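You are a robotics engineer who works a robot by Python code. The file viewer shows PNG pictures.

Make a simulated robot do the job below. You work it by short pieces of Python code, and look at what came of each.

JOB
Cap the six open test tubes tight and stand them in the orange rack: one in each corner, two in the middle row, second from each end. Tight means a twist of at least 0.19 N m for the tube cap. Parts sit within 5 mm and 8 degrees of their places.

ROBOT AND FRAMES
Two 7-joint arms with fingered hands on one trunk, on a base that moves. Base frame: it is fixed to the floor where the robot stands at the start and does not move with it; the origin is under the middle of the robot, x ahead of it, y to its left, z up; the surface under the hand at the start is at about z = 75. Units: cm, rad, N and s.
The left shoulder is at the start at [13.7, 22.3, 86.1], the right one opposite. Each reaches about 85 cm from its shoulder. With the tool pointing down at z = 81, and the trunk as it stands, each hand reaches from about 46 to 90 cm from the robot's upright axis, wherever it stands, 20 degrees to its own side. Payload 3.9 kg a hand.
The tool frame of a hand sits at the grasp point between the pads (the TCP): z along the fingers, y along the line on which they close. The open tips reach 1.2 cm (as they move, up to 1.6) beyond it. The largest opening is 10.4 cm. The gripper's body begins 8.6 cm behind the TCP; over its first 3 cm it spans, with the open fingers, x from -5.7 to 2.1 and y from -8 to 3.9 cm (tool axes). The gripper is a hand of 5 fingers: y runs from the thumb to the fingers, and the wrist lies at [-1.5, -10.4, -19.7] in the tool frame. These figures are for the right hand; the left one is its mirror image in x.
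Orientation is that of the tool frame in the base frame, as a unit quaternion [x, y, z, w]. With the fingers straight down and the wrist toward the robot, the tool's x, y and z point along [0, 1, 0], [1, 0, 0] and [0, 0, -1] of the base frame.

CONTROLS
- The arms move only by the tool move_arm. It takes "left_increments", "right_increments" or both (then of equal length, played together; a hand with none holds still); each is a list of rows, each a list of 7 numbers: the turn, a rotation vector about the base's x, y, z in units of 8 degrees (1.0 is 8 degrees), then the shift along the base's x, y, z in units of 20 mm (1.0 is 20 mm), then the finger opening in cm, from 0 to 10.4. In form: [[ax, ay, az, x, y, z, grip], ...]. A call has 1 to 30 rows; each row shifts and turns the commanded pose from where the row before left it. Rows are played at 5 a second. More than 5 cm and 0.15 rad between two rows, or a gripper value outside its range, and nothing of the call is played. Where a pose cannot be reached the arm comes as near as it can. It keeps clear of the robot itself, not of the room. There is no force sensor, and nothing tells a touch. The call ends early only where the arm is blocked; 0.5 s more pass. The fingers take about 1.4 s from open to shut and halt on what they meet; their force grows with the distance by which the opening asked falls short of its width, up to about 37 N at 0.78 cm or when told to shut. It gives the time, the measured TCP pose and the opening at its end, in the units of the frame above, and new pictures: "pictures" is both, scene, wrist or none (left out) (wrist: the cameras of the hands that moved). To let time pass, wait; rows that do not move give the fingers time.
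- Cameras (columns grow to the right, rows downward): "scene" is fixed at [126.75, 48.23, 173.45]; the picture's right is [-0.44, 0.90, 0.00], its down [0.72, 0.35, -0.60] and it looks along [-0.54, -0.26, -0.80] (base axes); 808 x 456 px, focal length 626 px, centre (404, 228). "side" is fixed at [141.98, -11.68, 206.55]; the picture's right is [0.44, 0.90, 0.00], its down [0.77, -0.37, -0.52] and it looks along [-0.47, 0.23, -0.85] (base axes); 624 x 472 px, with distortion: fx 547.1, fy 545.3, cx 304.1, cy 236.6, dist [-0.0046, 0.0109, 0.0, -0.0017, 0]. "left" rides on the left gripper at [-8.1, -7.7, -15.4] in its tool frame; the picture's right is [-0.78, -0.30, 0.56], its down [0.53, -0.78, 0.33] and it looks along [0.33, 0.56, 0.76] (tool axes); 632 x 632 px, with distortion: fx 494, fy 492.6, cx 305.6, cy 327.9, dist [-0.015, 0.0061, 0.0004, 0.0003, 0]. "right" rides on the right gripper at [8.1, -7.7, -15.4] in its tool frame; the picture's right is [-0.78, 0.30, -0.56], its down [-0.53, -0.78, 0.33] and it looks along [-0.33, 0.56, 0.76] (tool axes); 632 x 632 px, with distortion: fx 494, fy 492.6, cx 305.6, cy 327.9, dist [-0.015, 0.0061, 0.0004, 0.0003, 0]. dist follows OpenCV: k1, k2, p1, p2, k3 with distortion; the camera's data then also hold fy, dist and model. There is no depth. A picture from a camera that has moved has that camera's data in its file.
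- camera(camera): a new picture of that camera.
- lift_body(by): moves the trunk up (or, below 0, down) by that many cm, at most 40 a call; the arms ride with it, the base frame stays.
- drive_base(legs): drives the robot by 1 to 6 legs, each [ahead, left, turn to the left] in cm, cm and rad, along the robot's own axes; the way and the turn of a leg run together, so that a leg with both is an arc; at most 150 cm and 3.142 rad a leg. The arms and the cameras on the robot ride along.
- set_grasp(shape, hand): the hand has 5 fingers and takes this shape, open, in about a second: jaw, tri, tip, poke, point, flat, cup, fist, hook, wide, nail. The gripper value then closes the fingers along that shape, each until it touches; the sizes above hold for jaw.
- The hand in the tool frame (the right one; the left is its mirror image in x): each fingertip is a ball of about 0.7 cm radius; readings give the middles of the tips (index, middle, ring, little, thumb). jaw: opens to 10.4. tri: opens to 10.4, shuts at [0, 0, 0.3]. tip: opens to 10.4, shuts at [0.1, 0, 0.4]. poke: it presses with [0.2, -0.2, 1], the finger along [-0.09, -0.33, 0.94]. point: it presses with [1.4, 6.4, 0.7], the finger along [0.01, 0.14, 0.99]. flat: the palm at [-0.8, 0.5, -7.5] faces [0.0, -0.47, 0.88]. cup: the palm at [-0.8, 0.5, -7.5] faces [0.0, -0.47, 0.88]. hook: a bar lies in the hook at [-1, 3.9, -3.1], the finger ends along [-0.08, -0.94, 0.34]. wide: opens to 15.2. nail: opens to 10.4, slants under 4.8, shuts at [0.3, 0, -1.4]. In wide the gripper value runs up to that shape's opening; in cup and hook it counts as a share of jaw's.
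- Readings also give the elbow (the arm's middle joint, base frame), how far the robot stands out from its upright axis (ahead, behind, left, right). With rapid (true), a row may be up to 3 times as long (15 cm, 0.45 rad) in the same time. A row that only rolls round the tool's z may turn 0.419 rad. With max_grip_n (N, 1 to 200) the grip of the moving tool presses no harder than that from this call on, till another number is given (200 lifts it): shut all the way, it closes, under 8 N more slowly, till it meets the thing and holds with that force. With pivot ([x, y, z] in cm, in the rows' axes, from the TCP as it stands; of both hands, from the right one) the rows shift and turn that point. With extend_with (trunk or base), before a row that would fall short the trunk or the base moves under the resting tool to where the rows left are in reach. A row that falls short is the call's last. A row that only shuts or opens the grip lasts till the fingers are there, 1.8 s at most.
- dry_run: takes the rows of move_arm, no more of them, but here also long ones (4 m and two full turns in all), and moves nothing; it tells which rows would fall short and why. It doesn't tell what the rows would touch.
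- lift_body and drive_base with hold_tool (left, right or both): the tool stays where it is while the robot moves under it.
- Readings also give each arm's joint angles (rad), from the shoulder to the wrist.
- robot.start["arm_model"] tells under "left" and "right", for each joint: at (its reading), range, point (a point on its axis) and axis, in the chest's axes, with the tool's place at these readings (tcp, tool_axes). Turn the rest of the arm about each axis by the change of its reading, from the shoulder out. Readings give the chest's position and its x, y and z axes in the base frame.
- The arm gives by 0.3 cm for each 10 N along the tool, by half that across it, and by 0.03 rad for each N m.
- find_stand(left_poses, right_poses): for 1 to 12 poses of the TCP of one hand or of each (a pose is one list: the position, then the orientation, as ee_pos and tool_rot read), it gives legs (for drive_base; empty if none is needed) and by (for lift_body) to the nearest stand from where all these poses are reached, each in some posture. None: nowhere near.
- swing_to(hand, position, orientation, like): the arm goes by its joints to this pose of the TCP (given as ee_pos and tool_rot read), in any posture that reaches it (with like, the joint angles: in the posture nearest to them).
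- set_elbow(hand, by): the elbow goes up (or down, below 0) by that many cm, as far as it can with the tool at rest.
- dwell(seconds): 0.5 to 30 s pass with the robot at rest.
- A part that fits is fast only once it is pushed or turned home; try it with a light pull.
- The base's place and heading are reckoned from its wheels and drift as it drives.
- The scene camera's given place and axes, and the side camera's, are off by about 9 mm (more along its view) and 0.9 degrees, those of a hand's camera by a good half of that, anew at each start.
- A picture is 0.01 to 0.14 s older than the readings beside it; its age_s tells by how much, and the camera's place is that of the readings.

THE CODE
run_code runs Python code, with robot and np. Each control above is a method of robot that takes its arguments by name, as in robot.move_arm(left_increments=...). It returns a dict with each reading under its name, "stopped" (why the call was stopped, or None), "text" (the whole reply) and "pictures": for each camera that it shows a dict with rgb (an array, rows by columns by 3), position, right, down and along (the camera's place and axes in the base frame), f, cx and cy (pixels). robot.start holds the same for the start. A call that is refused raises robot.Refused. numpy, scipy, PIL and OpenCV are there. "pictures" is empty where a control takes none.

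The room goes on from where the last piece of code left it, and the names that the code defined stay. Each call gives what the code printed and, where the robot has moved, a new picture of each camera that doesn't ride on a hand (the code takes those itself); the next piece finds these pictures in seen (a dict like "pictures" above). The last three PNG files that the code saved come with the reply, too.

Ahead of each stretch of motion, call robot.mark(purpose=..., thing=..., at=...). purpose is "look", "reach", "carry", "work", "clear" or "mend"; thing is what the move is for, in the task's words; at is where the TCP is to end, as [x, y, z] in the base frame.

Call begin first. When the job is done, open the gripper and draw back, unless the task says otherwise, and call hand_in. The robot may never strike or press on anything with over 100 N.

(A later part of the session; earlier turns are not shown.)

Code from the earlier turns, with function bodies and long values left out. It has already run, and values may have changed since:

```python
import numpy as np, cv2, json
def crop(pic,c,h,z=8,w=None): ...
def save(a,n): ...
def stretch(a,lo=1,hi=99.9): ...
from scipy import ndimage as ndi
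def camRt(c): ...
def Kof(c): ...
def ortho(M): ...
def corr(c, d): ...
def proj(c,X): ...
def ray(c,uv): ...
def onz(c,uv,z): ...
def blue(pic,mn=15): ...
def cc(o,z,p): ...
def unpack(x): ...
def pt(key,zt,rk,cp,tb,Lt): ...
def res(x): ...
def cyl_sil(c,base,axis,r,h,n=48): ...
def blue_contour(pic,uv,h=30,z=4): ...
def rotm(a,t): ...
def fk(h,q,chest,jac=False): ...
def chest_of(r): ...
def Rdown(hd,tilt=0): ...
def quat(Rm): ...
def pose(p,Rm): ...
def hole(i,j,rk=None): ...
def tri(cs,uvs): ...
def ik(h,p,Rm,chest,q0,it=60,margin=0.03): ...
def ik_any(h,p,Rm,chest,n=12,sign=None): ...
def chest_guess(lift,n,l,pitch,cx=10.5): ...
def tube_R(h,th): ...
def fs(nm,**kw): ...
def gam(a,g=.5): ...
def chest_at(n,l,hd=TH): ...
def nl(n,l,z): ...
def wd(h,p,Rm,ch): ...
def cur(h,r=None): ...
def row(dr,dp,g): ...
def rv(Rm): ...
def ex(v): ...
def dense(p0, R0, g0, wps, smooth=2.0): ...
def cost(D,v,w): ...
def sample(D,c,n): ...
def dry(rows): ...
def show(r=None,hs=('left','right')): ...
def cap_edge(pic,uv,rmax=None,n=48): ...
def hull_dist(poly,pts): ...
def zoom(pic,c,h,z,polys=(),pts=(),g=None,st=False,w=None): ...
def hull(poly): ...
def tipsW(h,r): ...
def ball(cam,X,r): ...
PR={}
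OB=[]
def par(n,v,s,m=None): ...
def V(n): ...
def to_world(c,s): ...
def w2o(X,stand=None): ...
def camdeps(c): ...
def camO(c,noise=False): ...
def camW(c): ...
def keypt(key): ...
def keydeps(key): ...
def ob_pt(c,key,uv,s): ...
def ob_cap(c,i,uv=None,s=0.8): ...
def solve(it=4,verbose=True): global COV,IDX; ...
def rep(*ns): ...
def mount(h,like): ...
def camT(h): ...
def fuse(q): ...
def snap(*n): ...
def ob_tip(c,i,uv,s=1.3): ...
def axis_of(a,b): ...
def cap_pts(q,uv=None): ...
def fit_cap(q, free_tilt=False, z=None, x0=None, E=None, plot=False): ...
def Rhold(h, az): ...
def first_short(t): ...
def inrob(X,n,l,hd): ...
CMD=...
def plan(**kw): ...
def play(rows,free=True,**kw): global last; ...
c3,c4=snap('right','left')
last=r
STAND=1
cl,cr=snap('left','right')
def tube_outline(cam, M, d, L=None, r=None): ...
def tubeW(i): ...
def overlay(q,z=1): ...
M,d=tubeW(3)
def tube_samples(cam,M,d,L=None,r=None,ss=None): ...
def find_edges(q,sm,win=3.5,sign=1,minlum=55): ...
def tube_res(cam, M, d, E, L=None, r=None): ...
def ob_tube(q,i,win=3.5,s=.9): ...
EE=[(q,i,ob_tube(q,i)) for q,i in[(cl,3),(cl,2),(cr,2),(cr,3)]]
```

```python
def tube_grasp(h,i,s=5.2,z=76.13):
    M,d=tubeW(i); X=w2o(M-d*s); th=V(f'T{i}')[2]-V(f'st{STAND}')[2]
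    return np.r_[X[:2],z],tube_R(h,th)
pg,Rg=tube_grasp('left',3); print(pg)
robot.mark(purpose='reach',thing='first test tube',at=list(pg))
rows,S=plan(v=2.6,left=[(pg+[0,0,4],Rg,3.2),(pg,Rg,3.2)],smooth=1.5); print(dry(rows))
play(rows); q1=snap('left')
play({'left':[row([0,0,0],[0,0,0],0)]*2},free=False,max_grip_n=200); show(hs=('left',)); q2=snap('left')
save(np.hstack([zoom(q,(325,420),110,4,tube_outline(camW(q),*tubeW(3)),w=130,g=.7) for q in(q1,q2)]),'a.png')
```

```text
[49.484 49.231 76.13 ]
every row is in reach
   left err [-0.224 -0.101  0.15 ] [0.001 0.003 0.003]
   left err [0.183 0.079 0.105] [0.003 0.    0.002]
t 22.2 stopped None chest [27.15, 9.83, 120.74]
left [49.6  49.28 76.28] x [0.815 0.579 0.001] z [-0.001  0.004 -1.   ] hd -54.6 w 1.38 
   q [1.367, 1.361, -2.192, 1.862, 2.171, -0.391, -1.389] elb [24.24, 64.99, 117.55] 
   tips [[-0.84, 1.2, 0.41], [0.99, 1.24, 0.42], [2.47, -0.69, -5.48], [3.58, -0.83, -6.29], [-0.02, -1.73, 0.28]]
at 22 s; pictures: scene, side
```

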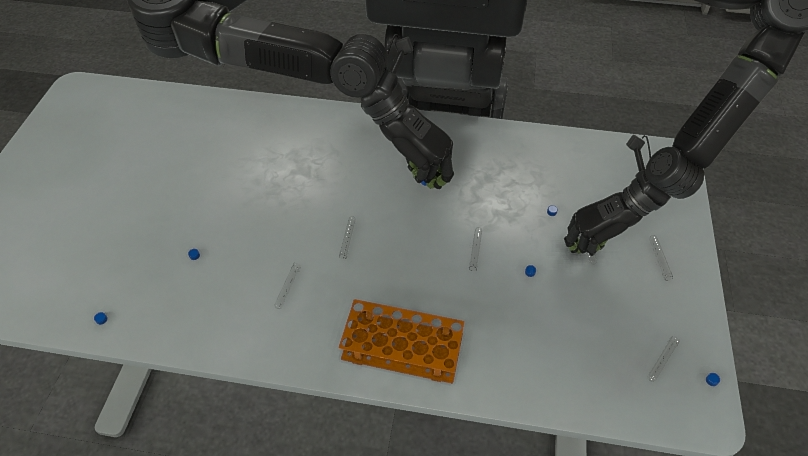

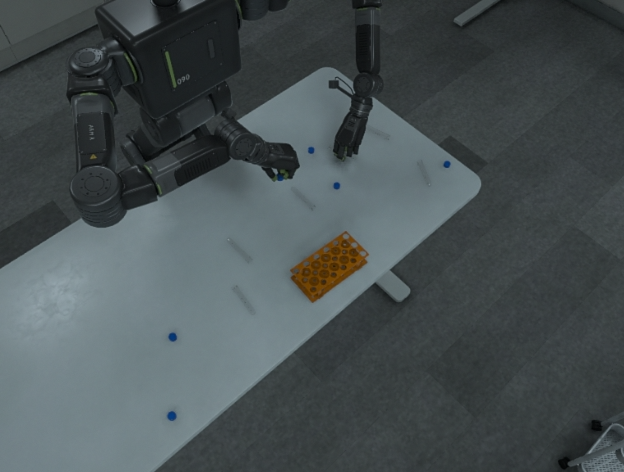

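View /workdir/runs/start0/a.png

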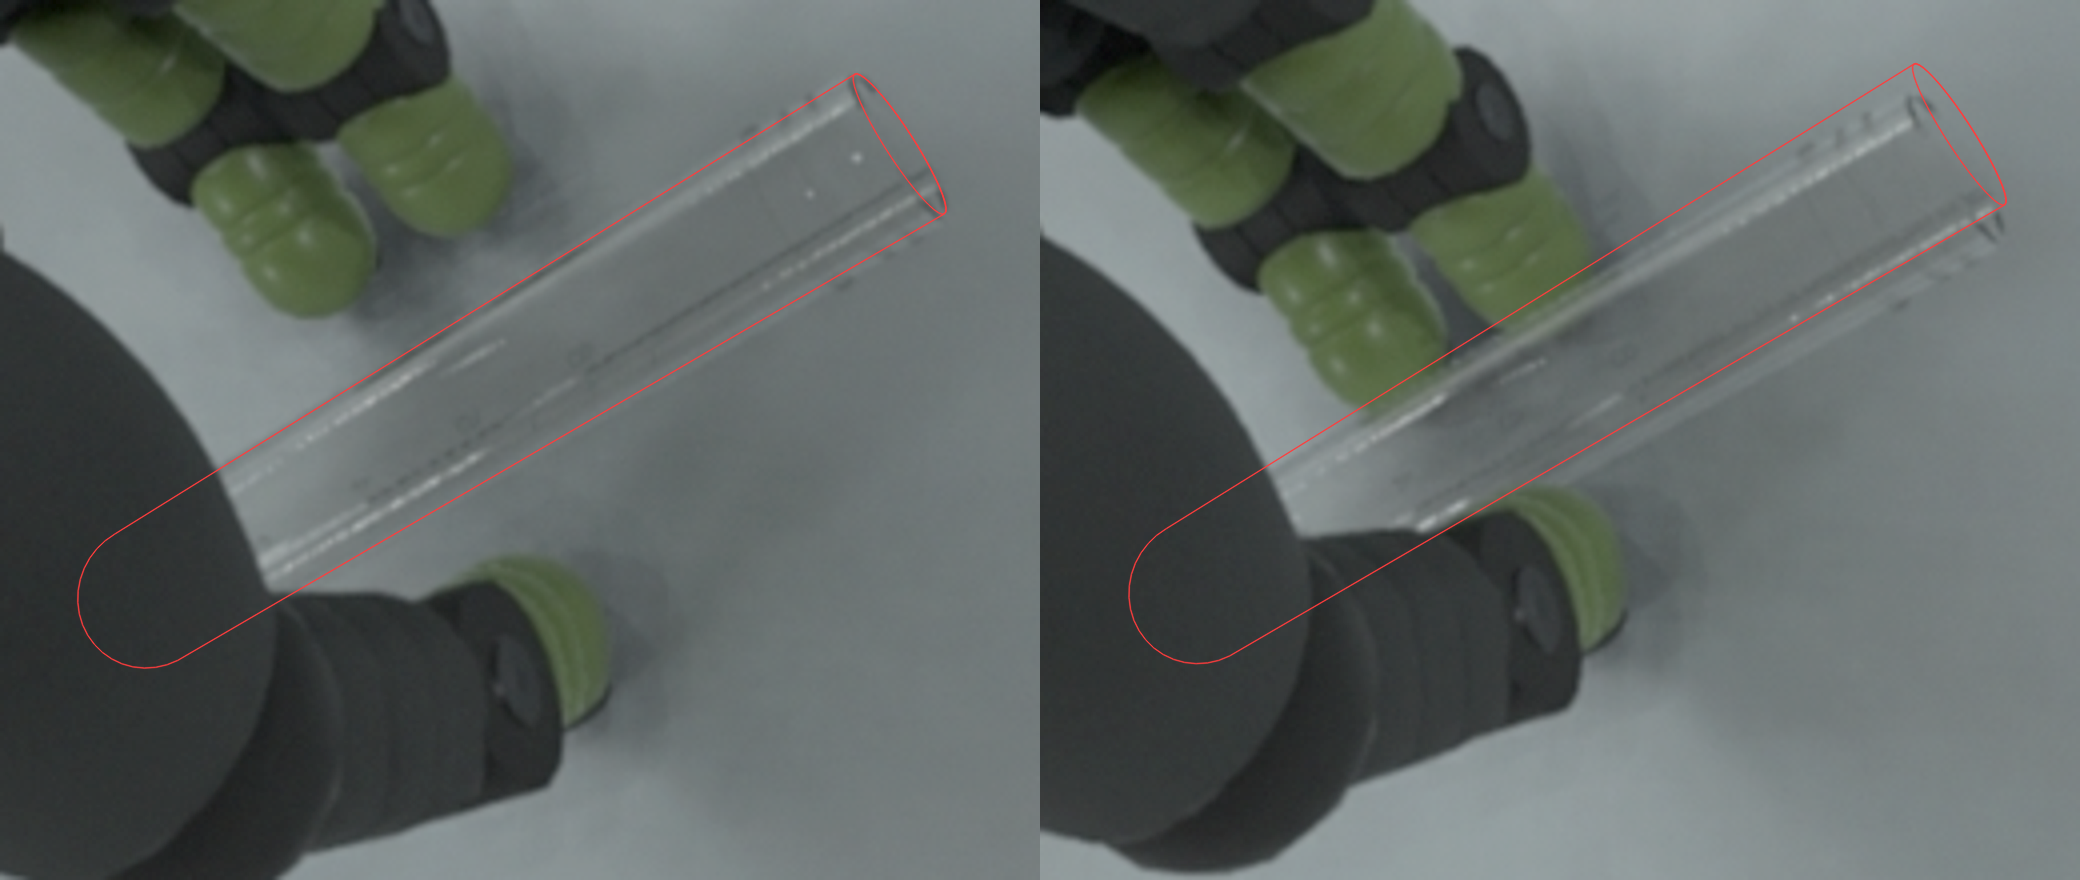

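```python
RB=np.array(last['robot x, y, heading']); print(RB)
def rb(x,y,z): return np.array([RB[0],RB[1],0])+rotm([0,0,1],RB[2])@np.array([x,y,z],float)
Wp=np.r_[CMD['right'][0][:2],86.0]; Rh=Rhold('left',np.radians(-45)+RB[2])
p,Rm=CMD['left']
robot.mark(purpose='carry',thing='first test tube, upright under the cap',at=list(Wp))
rows,S=plan(left=[(p+[0,0,6],Rm,0),(Wp,Rh,0)],smooth=2.0); print(len(rows['left']),dry(rows))
play(rows); show()
ql,qr=snap('left','right')
save(np.hstack([ql['rgb'],qr['rgb']]),'a.png')
```

```text
[29.55  10.19   0.258]
18 every row is in reach
   left err [ 0.133  0.067 -0.03 ] [ 0.001  0.001 -0.002]
t 26.5 stopped None chest [27.12, 9.93, 121.08]
left [63.79 21.77 85.97] x [-0.001  0.001 -1.   ] z [ 0.385 -0.923 -0.001] hd 22.7 w 0.0 
   q [-0.126, 0.499, -0.586, 1.798, 2.721, -0.237, -0.84] elb [18.99, 45.83, 91.79] 
   tips [[-0.9, 0.0, 0.32], [0.91, -0.69, -0.35], [2.56, -0.53, -6.4], [3.68, -0.59, -6.94], [-0.06, 0.78, -0.16]]
right [63.73 21.64 97.06] x [-0.999  0.048  0.   ] z [ 0.     0.004 -1.   ] hd 87.3 w 0.96 
   q [1.522, 0.578, -1.639, 2.072, -1.855, 0.878, -2.831] elb [68.46, -19.0, 118.97] 
   tips [[0.93, 0.86, 0.38], [-0.89, 1.09, 0.42], [-2.51, -0.34, -6.6], [-3.75, -0.49, -7.09], [-0.1, -1.43, 0.3]]
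at 27 s; pictures: scene, side, a.png
```

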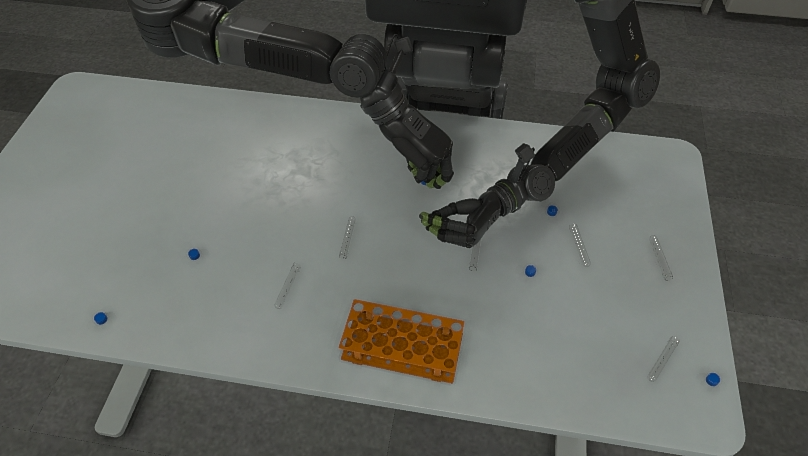

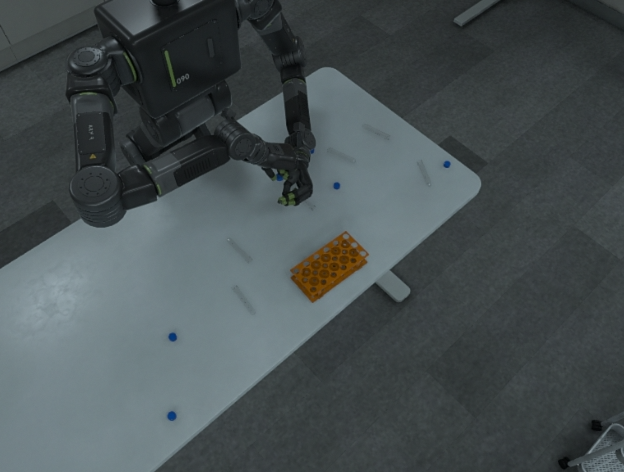

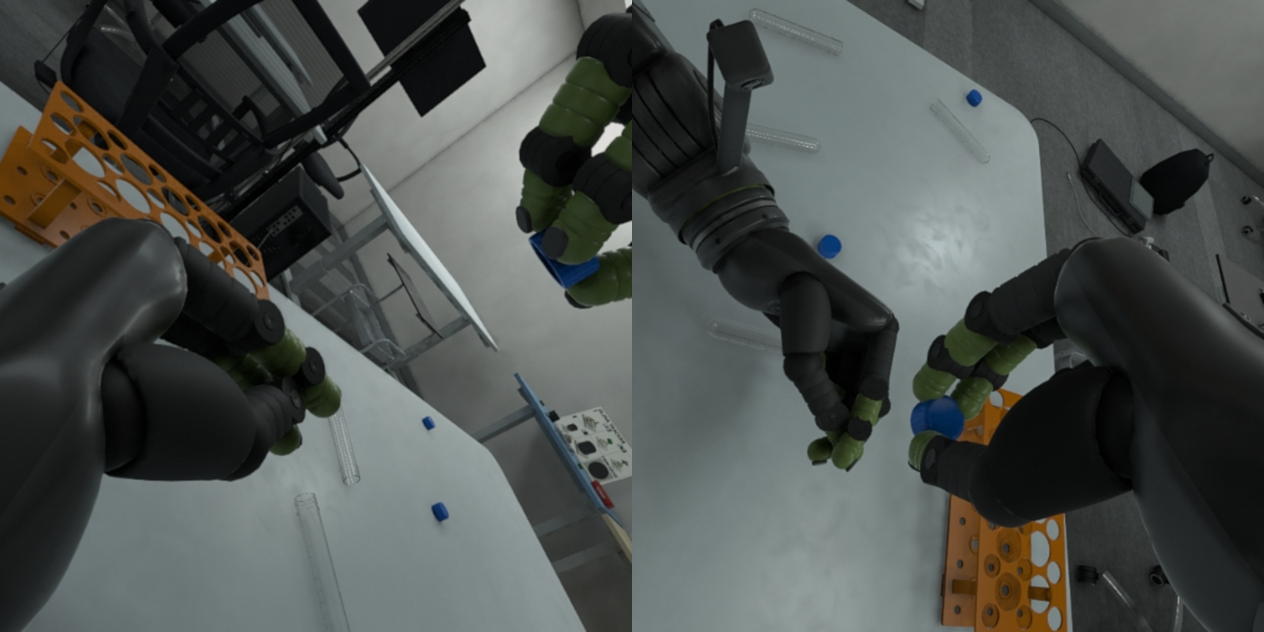

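```python
save(np.hstack([zoom(q,(310,415),50,6,g=.6) for q in(c3,cr,qr)]),'a.png')
save(zoom(ql,(565,240),80,7,w=67,g=.6,polys=[ball(camO(ql),X,.62) for X in tipsW('right',ql['state'])[[0,1,4]]]),'b.png')
ob_tube(q1,3,4); 
for q in(q1,q2):
    for i in(1,3):
        u=proj(camW(q),keypt(('C',i)))[0]; print(i,u)
        if 25<u[0]<607 and 25<u[1]<607: ob_cap(q,i)
solve(3); rep('zt','tubedim',f"pic{q1['id']}",f"pic{q2['id']}")
for q in(q1,q2): print(q['tool'][0],q['state']['left_ee_pos'],q['p_cam'],q['state']['left_fingertips'],q['state']['time'])
save(np.hstack([q1['rgb'],q2['rgb']]),'c.png')
```

```text
1 [478.01  214.853]
3 [190.835 257.373]
cap 3 not found
1 [483.232 211.415]
3 [192.88  255.357]
  big (12, ('tube', 2)) 2.7
zt [75.084] +- [0.074]
tubedim [0.711 9.816] +- [0.006 0.037]
pic14 [ 0.001  0.001  0.001 -0.039  0.043  0.019] +- [0.001 0.001 0.001 0.041 0.041 0.049]
pic15 [-0.    -0.     0.     0.049 -0.042 -0.014] +- [0.001 0.001 0.001 0.041 0.041 0.045]
[49.342 49.169 76.34 ] [49.26, 49.13, 76.28] [49.424 49.208 76.401] [[-0.89, 2.29, 0.41], [0.95, 2.36, 0.36], [2.47, -0.69, -5.48], [3.58, -0.83, -6.29], [-0.02, -2.32, 0.24]] 21.3
[49.54  49.244 76.275] [49.6, 49.28, 76.28] [49.479 49.208 76.271] [[-0.84, 1.2, 0.41], [0.99, 1.24, 0.42], [2.47, -0.69, -5.48], [3.58, -0.83, -6.29], [-0.02, -1.73, 0.28]] 22.2
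at 27 s; pictures: a.png, b.png, c.png
```

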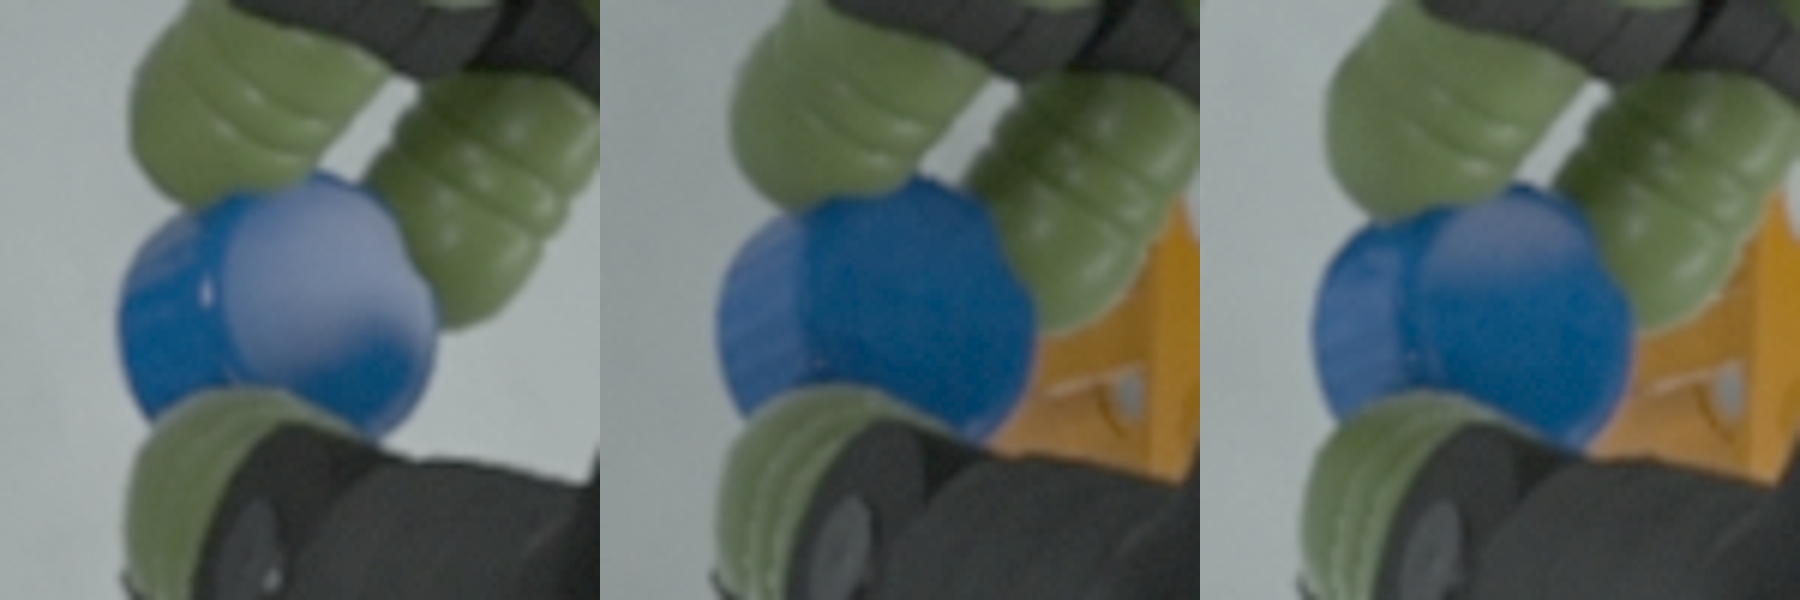

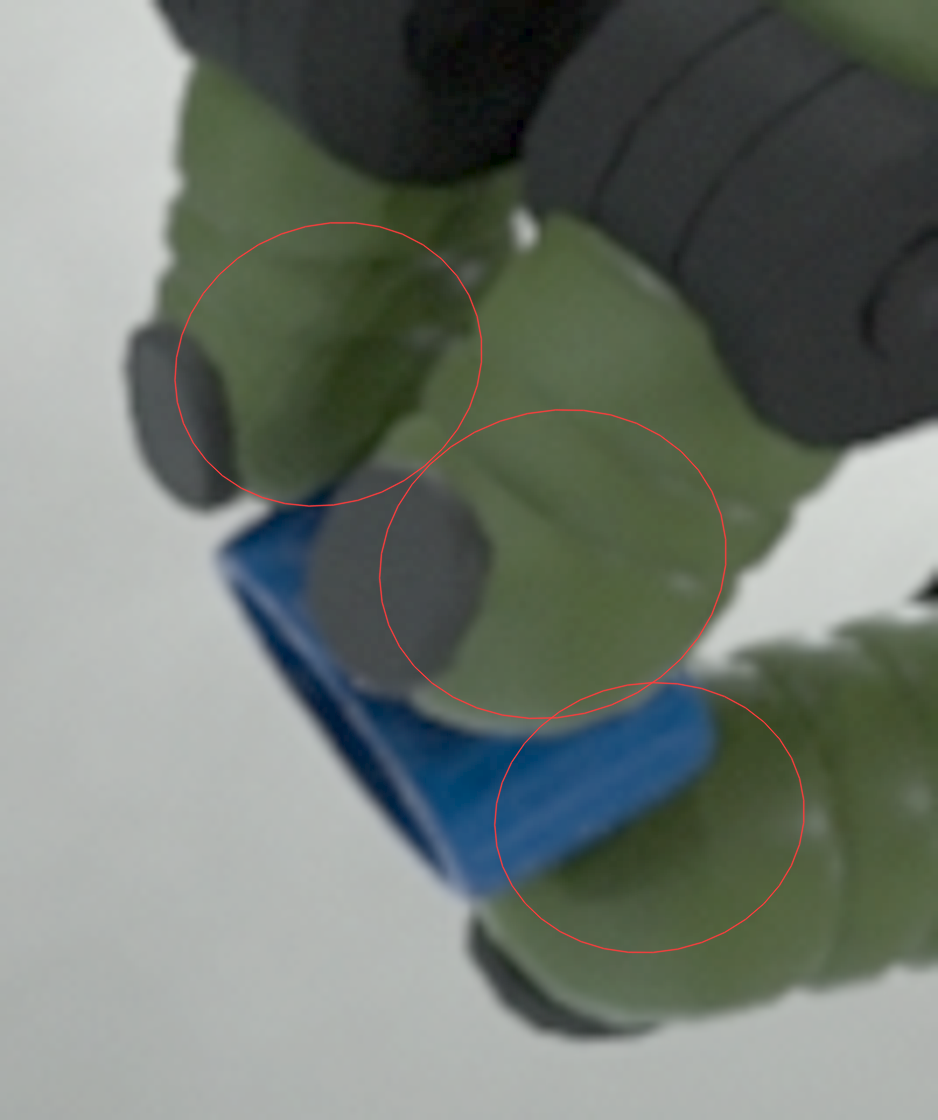

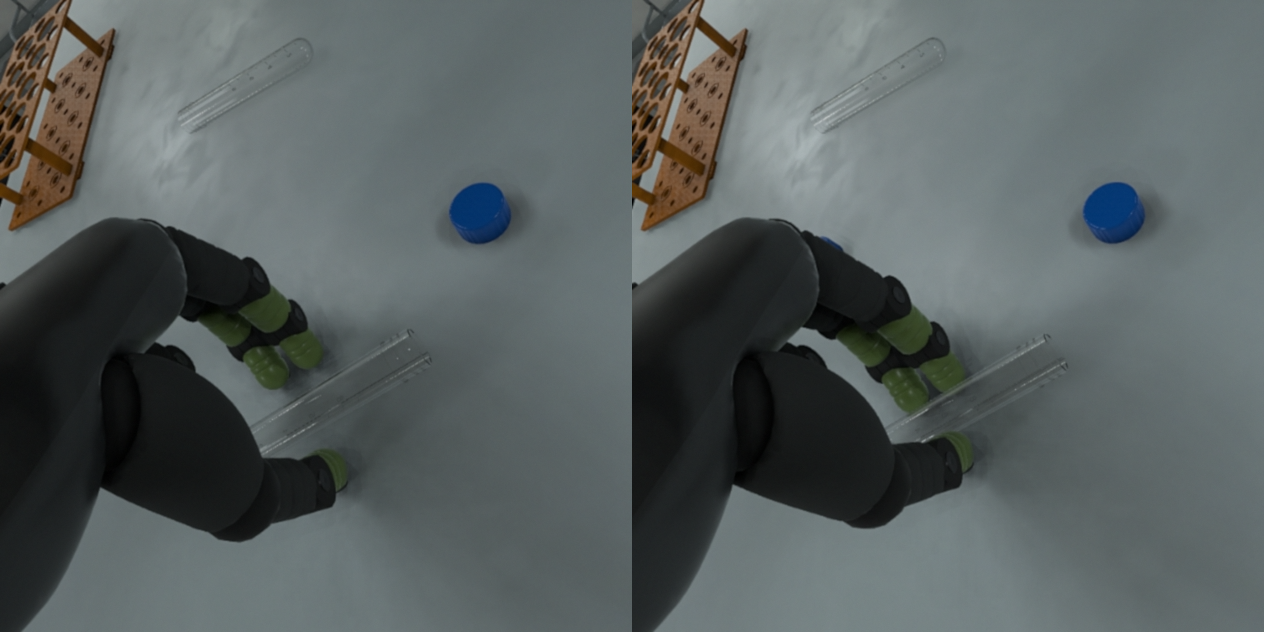

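```python
def freeze(name):
    # the thing has moved: keep old sightings under a frozen copy by dropping them
    kind,i=name[0],int(name[1:])
    ks=[('tube',i),('M',i),('T',i)] if kind=='T' else [('cap',i),('C',i)]
    OB[:]=[o for o in OB if o['n'][1] not in ks]
    PR[name]['m']=PR[name]['v'].copy()
sc_=seen['scene']; sc_['name']='scene'; sc_['id']=-1
M0,d0=tubeW(3)
freeze('T3'); V('T3')[:2]+=0.9*np.array([np.cos(np.radians(-55)),np.sin(np.radians(-55))])
E=ob_tube(sc_,3,2.5,.5); solve(2,False); rep('T3')
save(zoom(sc_,(580,245),30,12,tube_outline(camW(sc_),*tubeW(3)),E,st=True),'b.png')
pg,Rg=tube_grasp('left',3); print(pg)
robot.mark(purpose='mend',thing='first test tube, which slipped out at the lift',at=list(pg))
rows,S=plan(left=[(pg+[0,0,9],Rg,3.2),(pg+[0,0,3.5],Rg,3.2)],smooth=2); print(len(rows['left']),dry(rows))
play(rows); q3=snap('left'); show(hs=('left',))
save(zoom(q3,(360,420),90,5,tube_outline(camW(q3),*tubeW(3)),w=140,g=.7),'a.png')
```

```text
T3 [49.677 48.241 -2.519] +- [0.105 0.088 0.015]
[49.874 48.557 76.13 ]
18 every row is in reach
   left err [ 0.096  0.023 -0.2  ] [0.003 0.003 0.002]
t 31.0 stopped None chest [27.26, 10.05, 120.89]
left [49.97 48.58 79.43] x [ 0.813  0.583 -0.001] z [-0.003  0.003 -1.   ] hd -54.4 w 3.19 
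   q [0.072, 1.363, -0.648, 1.943, 1.744, -0.686, -1.065] elb [18.69, 63.69, 112.82] 
   tips [[-0.89, 2.3, 0.37], [0.9, 2.25, 0.41], [2.47, -0.75, -5.62], [3.6, -0.81, -6.23], [0.02, -2.3, 0.31]]
at 31 s; pictures: scene, side, b.png, a.png
```

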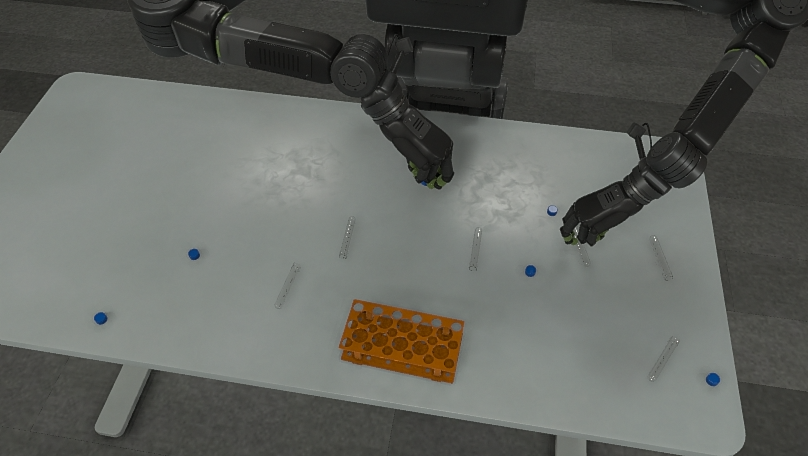

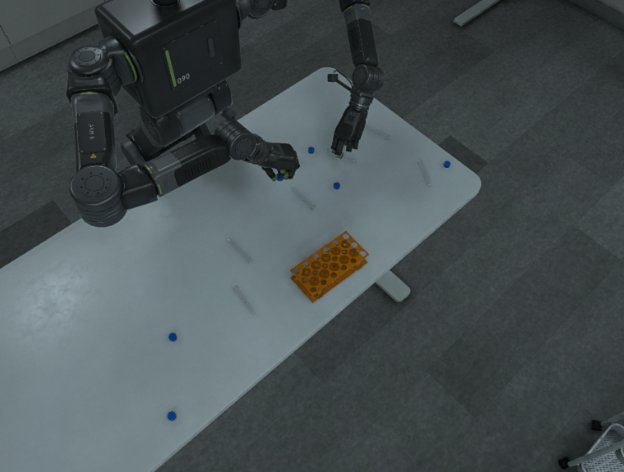

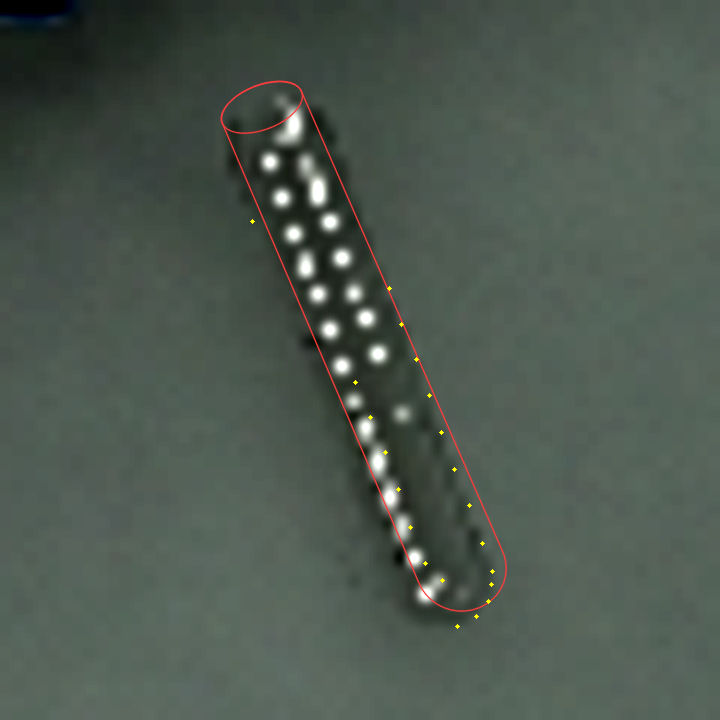

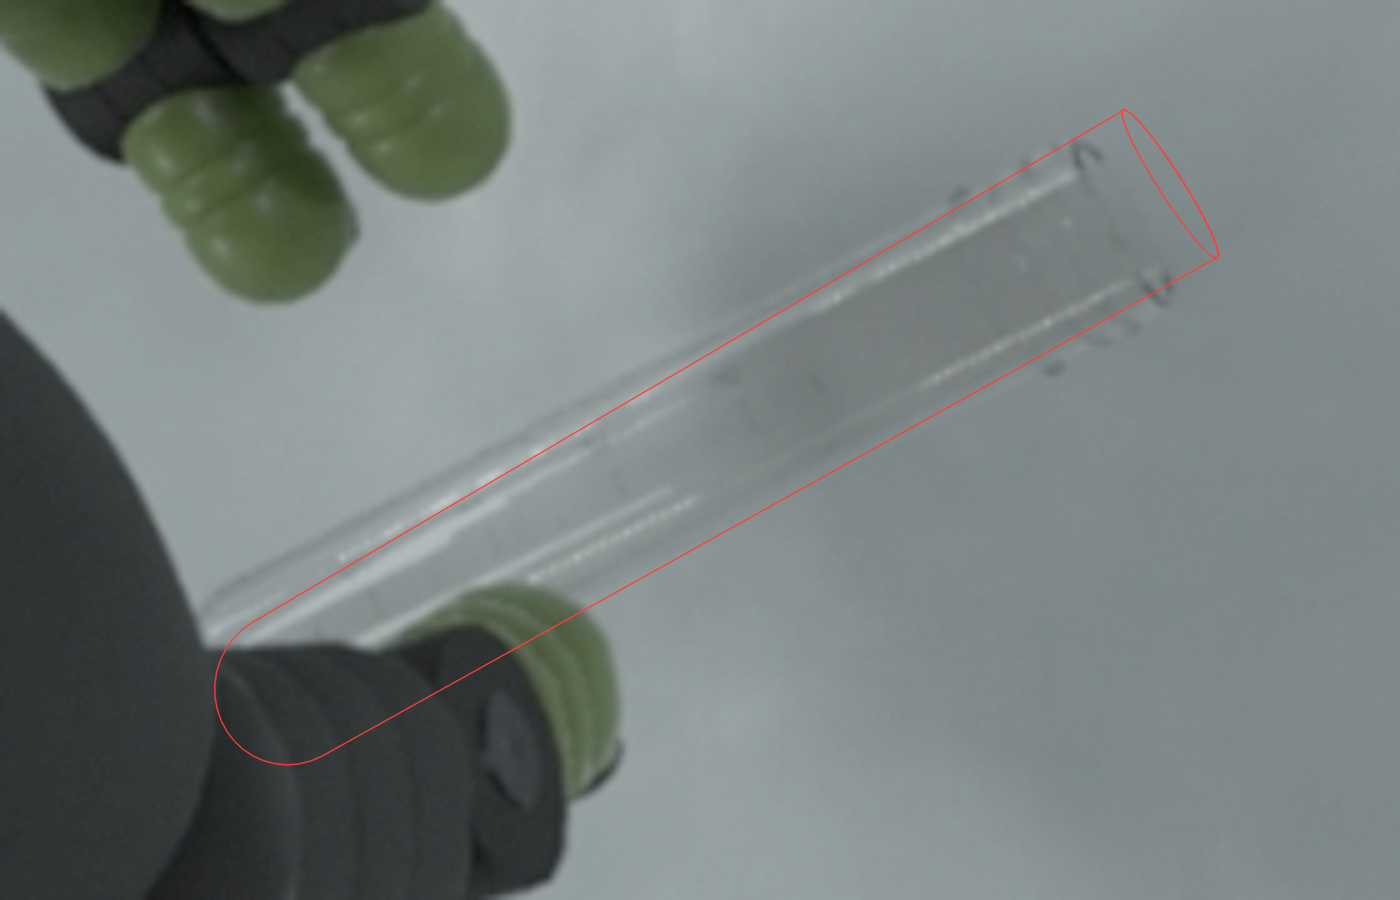

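```python
def ob_tube_pts(q,i,E,s=1.):
    E=np.array(E,float); OB.append(dict(n=(q['id'],('tube',i)),d=camdeps(q)+keydeps(('M',i)),s=s,f=lambda:tube_res(camW(q),*tubeW(i),E)))
freeze('T3'); o_=(220,330)
ob_pt(q3,('M',3),cc(o_,5,(1124,224)),.6); ob_tube_pts(q3,3,[cc(o_,5,p) for p in[(240,575),(600,392)]])
solve(2,False); E=ob_tube(q3,3,2.5); solve(2,False); rep('T3')
save(zoom(q3,(360,420),90,4,tube_outline(camW(q3),*tubeW(3)),E,w=140,g=.7),'b.png')
pg,Rg=tube_grasp('left',3,z=76.15); print(pg)
rows,S=plan(v=1.5,left=[(pg,Rg,2.6)]); play(rows,free=False); q4=snap('left'); show(hs=('left',))
play({'left':[row([0,0,0],[0,0,0],0)]},free=False,max_grip_n=12); show(hs=('left',)); q5=snap('left')
last=robot.dwell(seconds=0.8); show(hs=('left',)); q6=snap('left')
save(np.hstack([zoom(q,(345,410),90,3,w=110,g=.7) for q in(q4,q5,q6)]),'a.png')
```

```text
T3 [50.19  48.336 -2.582] +- [0.111 0.099 0.005]
[50.393 48.628 76.15 ]
   left err [ 0.087 -0.048 -0.11 ] [-0.002 -0.001 -0.002]
t 32.0 stopped None chest [27.08, 9.96, 121.11]
left [50.48 48.58 76.04] x [ 0.85   0.527 -0.001] z [ 0.001 -0.002 -1.   ] hd -58.2 w 2.31 
   q [0.131, 1.253, -0.71, 1.822, 1.744, -0.747, -1.196] elb [19.9, 62.51, 110.1] 
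   tips [[-0.73, 1.62, 0.31], [0.89, 1.56, 0.33], [2.47, -0.75, -5.62], [3.62, -0.82, -6.29], [0.03, -1.43, 0.2]]
   left err [-0.013  0.022  0.04 ] [ 0.004  0.001 -0.002]
t 32.9 stopped None chest [27.11, 9.87, 121.23]
left [50.38 48.65 76.19] x [0.85  0.527 0.001] z [-0.001  0.004 -1.   ] hd -58.2 w 0.96 
   q [0.131, 1.26, -0.71, 1.827, 1.74, -0.747, -1.189] elb [20.01, 63.06, 110.22] 
   tips [[-0.93, 1.18, 0.49], [0.93, 1.22, 0.37], [2.55, -0.7, -5.43], [3.64, -0.77, -6.12], [0.05, -1.66, 0.36]]
t 33.7 stopped None chest [27.13, 9.87, 121.22]
left [50.4  48.62 76.15] x [0.85  0.527 0.003] z [ 0.001  0.004 -1.   ] hd -58.2 w 0.75 
   q [0.131, 1.26, -0.71, 1.827, 1.738, -0.747, -1.189] elb [20.01, 63.06, 110.22] 
   tips [[-0.91, 1.04, 0.46], [0.9, 1.1, 0.36], [2.42, -0.74, -5.99], [3.55, -0.77, -6.61], [-0.03, -1.53, 0.3]]
at 34 s; pictures: scene, side, b.png, a.png
```

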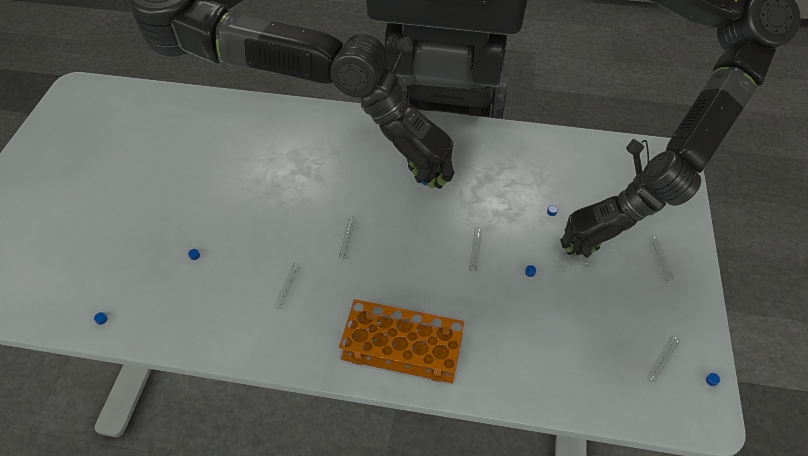

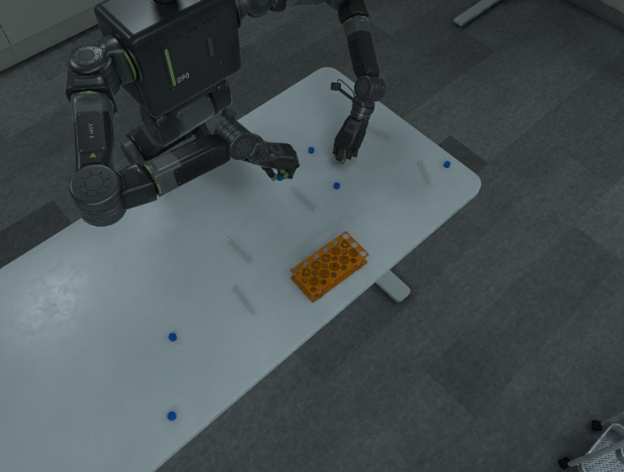

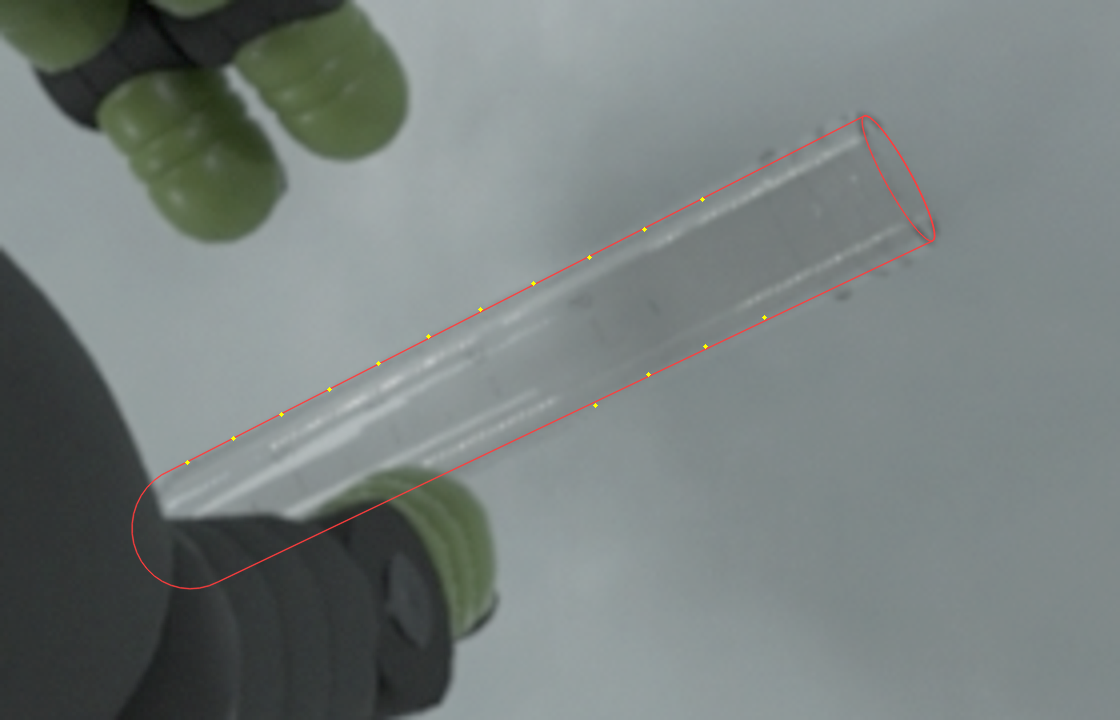

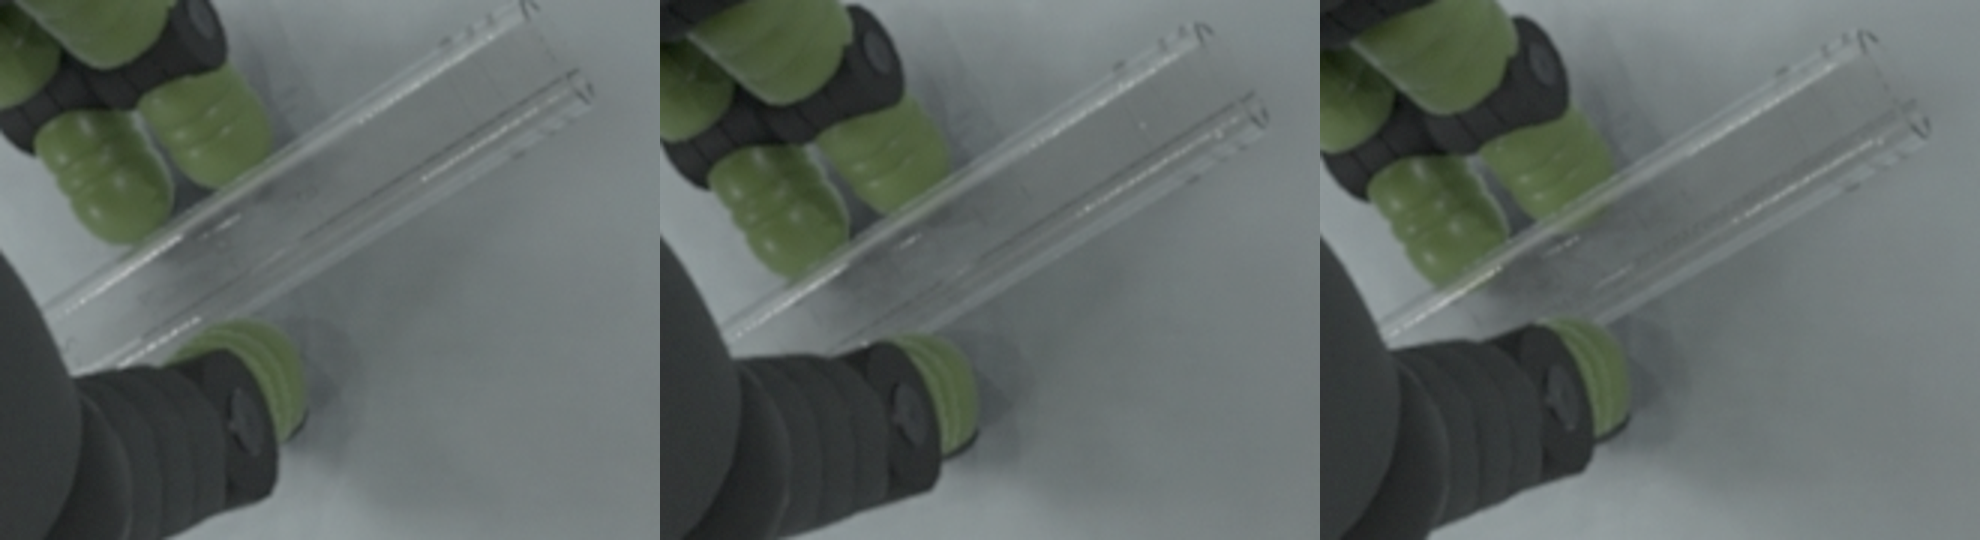

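```python
play({'left':[row([0,0,0],[0,0,z],0) for z in(.3,.5,.7)]}); show(hs=('left',)); q7=snap('left')
save(np.hstack([zoom(q,(345,410),90,4,w=110,g=.7) for q in(q6,q7)]),'a.png')
```

```text
left err [ 0.027  0.092 -0.15 ] [-0.002 -0.001 -0.002]
t 34.9 stopped None chest [27.02, 9.98, 121.06]
left [50.42 48.72 77.5 ] x [ 0.85   0.527 -0.001] z [ 0.001 -0.002 -1.   ] hd -58.2 w 0.73 
   q [0.129, 1.29, -0.696, 1.857, 1.756, -0.75, -1.175] elb [19.93, 63.4, 111.1] 
   tips [[-0.91, 1.04, 0.46], [0.9, 1.1, 0.36], [2.49, -0.54, -6.44], [3.74, -0.45, -6.97], [-0.03, -1.53, 0.3]]
at 35 s; pictures: scene, side, a.png
```

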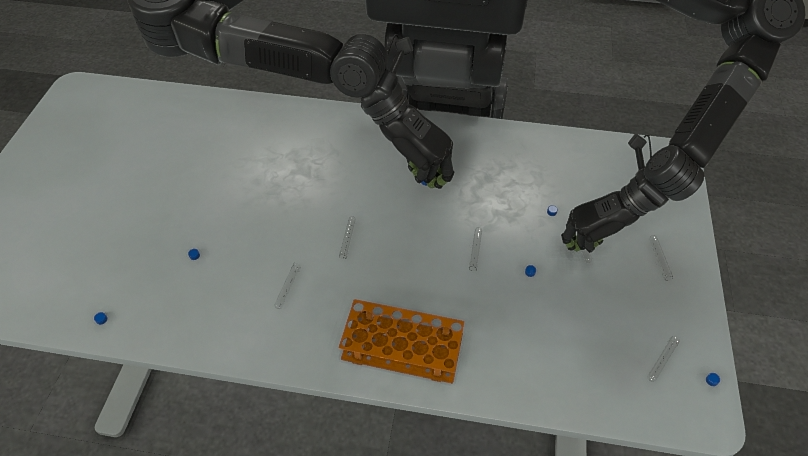

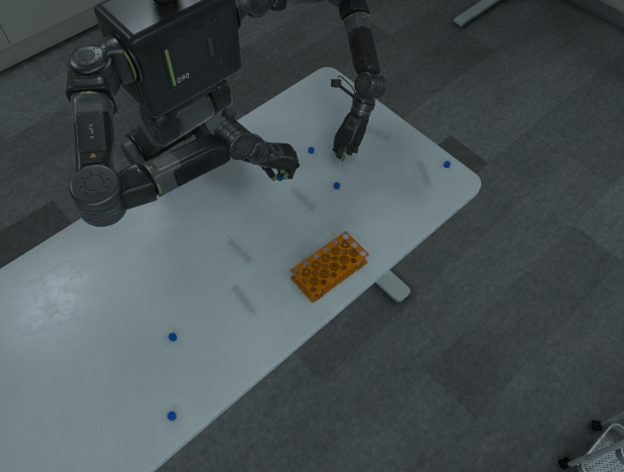

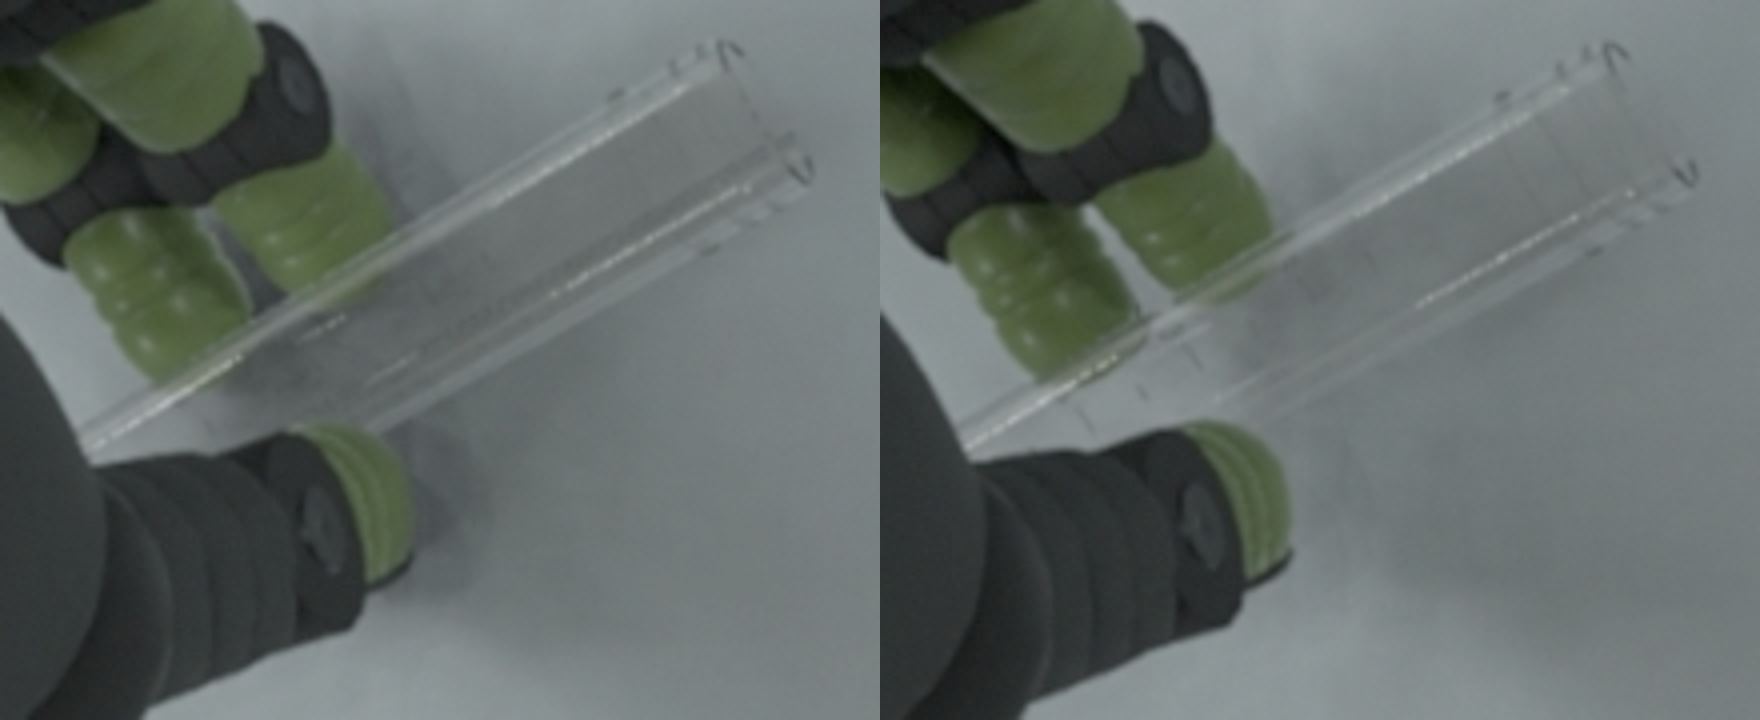

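```python
play({'left':[row([0,0,0],[0,0,.1],0) for z in range(5)]},max_grip_n=25); show(hs=('left',)); q8=snap('left')
save(np.hstack([zoom(q,(345,410),90,4,w=110,g=.7) for q in(q7,q8)]),'a.png')
```

```text
left err [ 0.119  0.115 -0.105] [-0.001 -0.    -0.001]
t 36.3 stopped None chest [27.02, 9.99, 121.06]
left [50.52 48.77 78.  ] x [ 0.85   0.527 -0.001] z [ 0.001 -0.002 -1.   ] hd -58.2 w 0.02 
   q [0.133, 1.297, -0.693, 1.868, 1.758, -0.754, -1.166] elb [19.51, 63.53, 111.23] 
   tips [[-0.9, 0.67, 0.36], [0.88, 0.33, 0.35], [2.48, -0.76, -5.55], [3.61, -0.86, -6.15], [-0.22, -0.28, 0.27]]
at 36 s; pictures: scene, side, a.png
```

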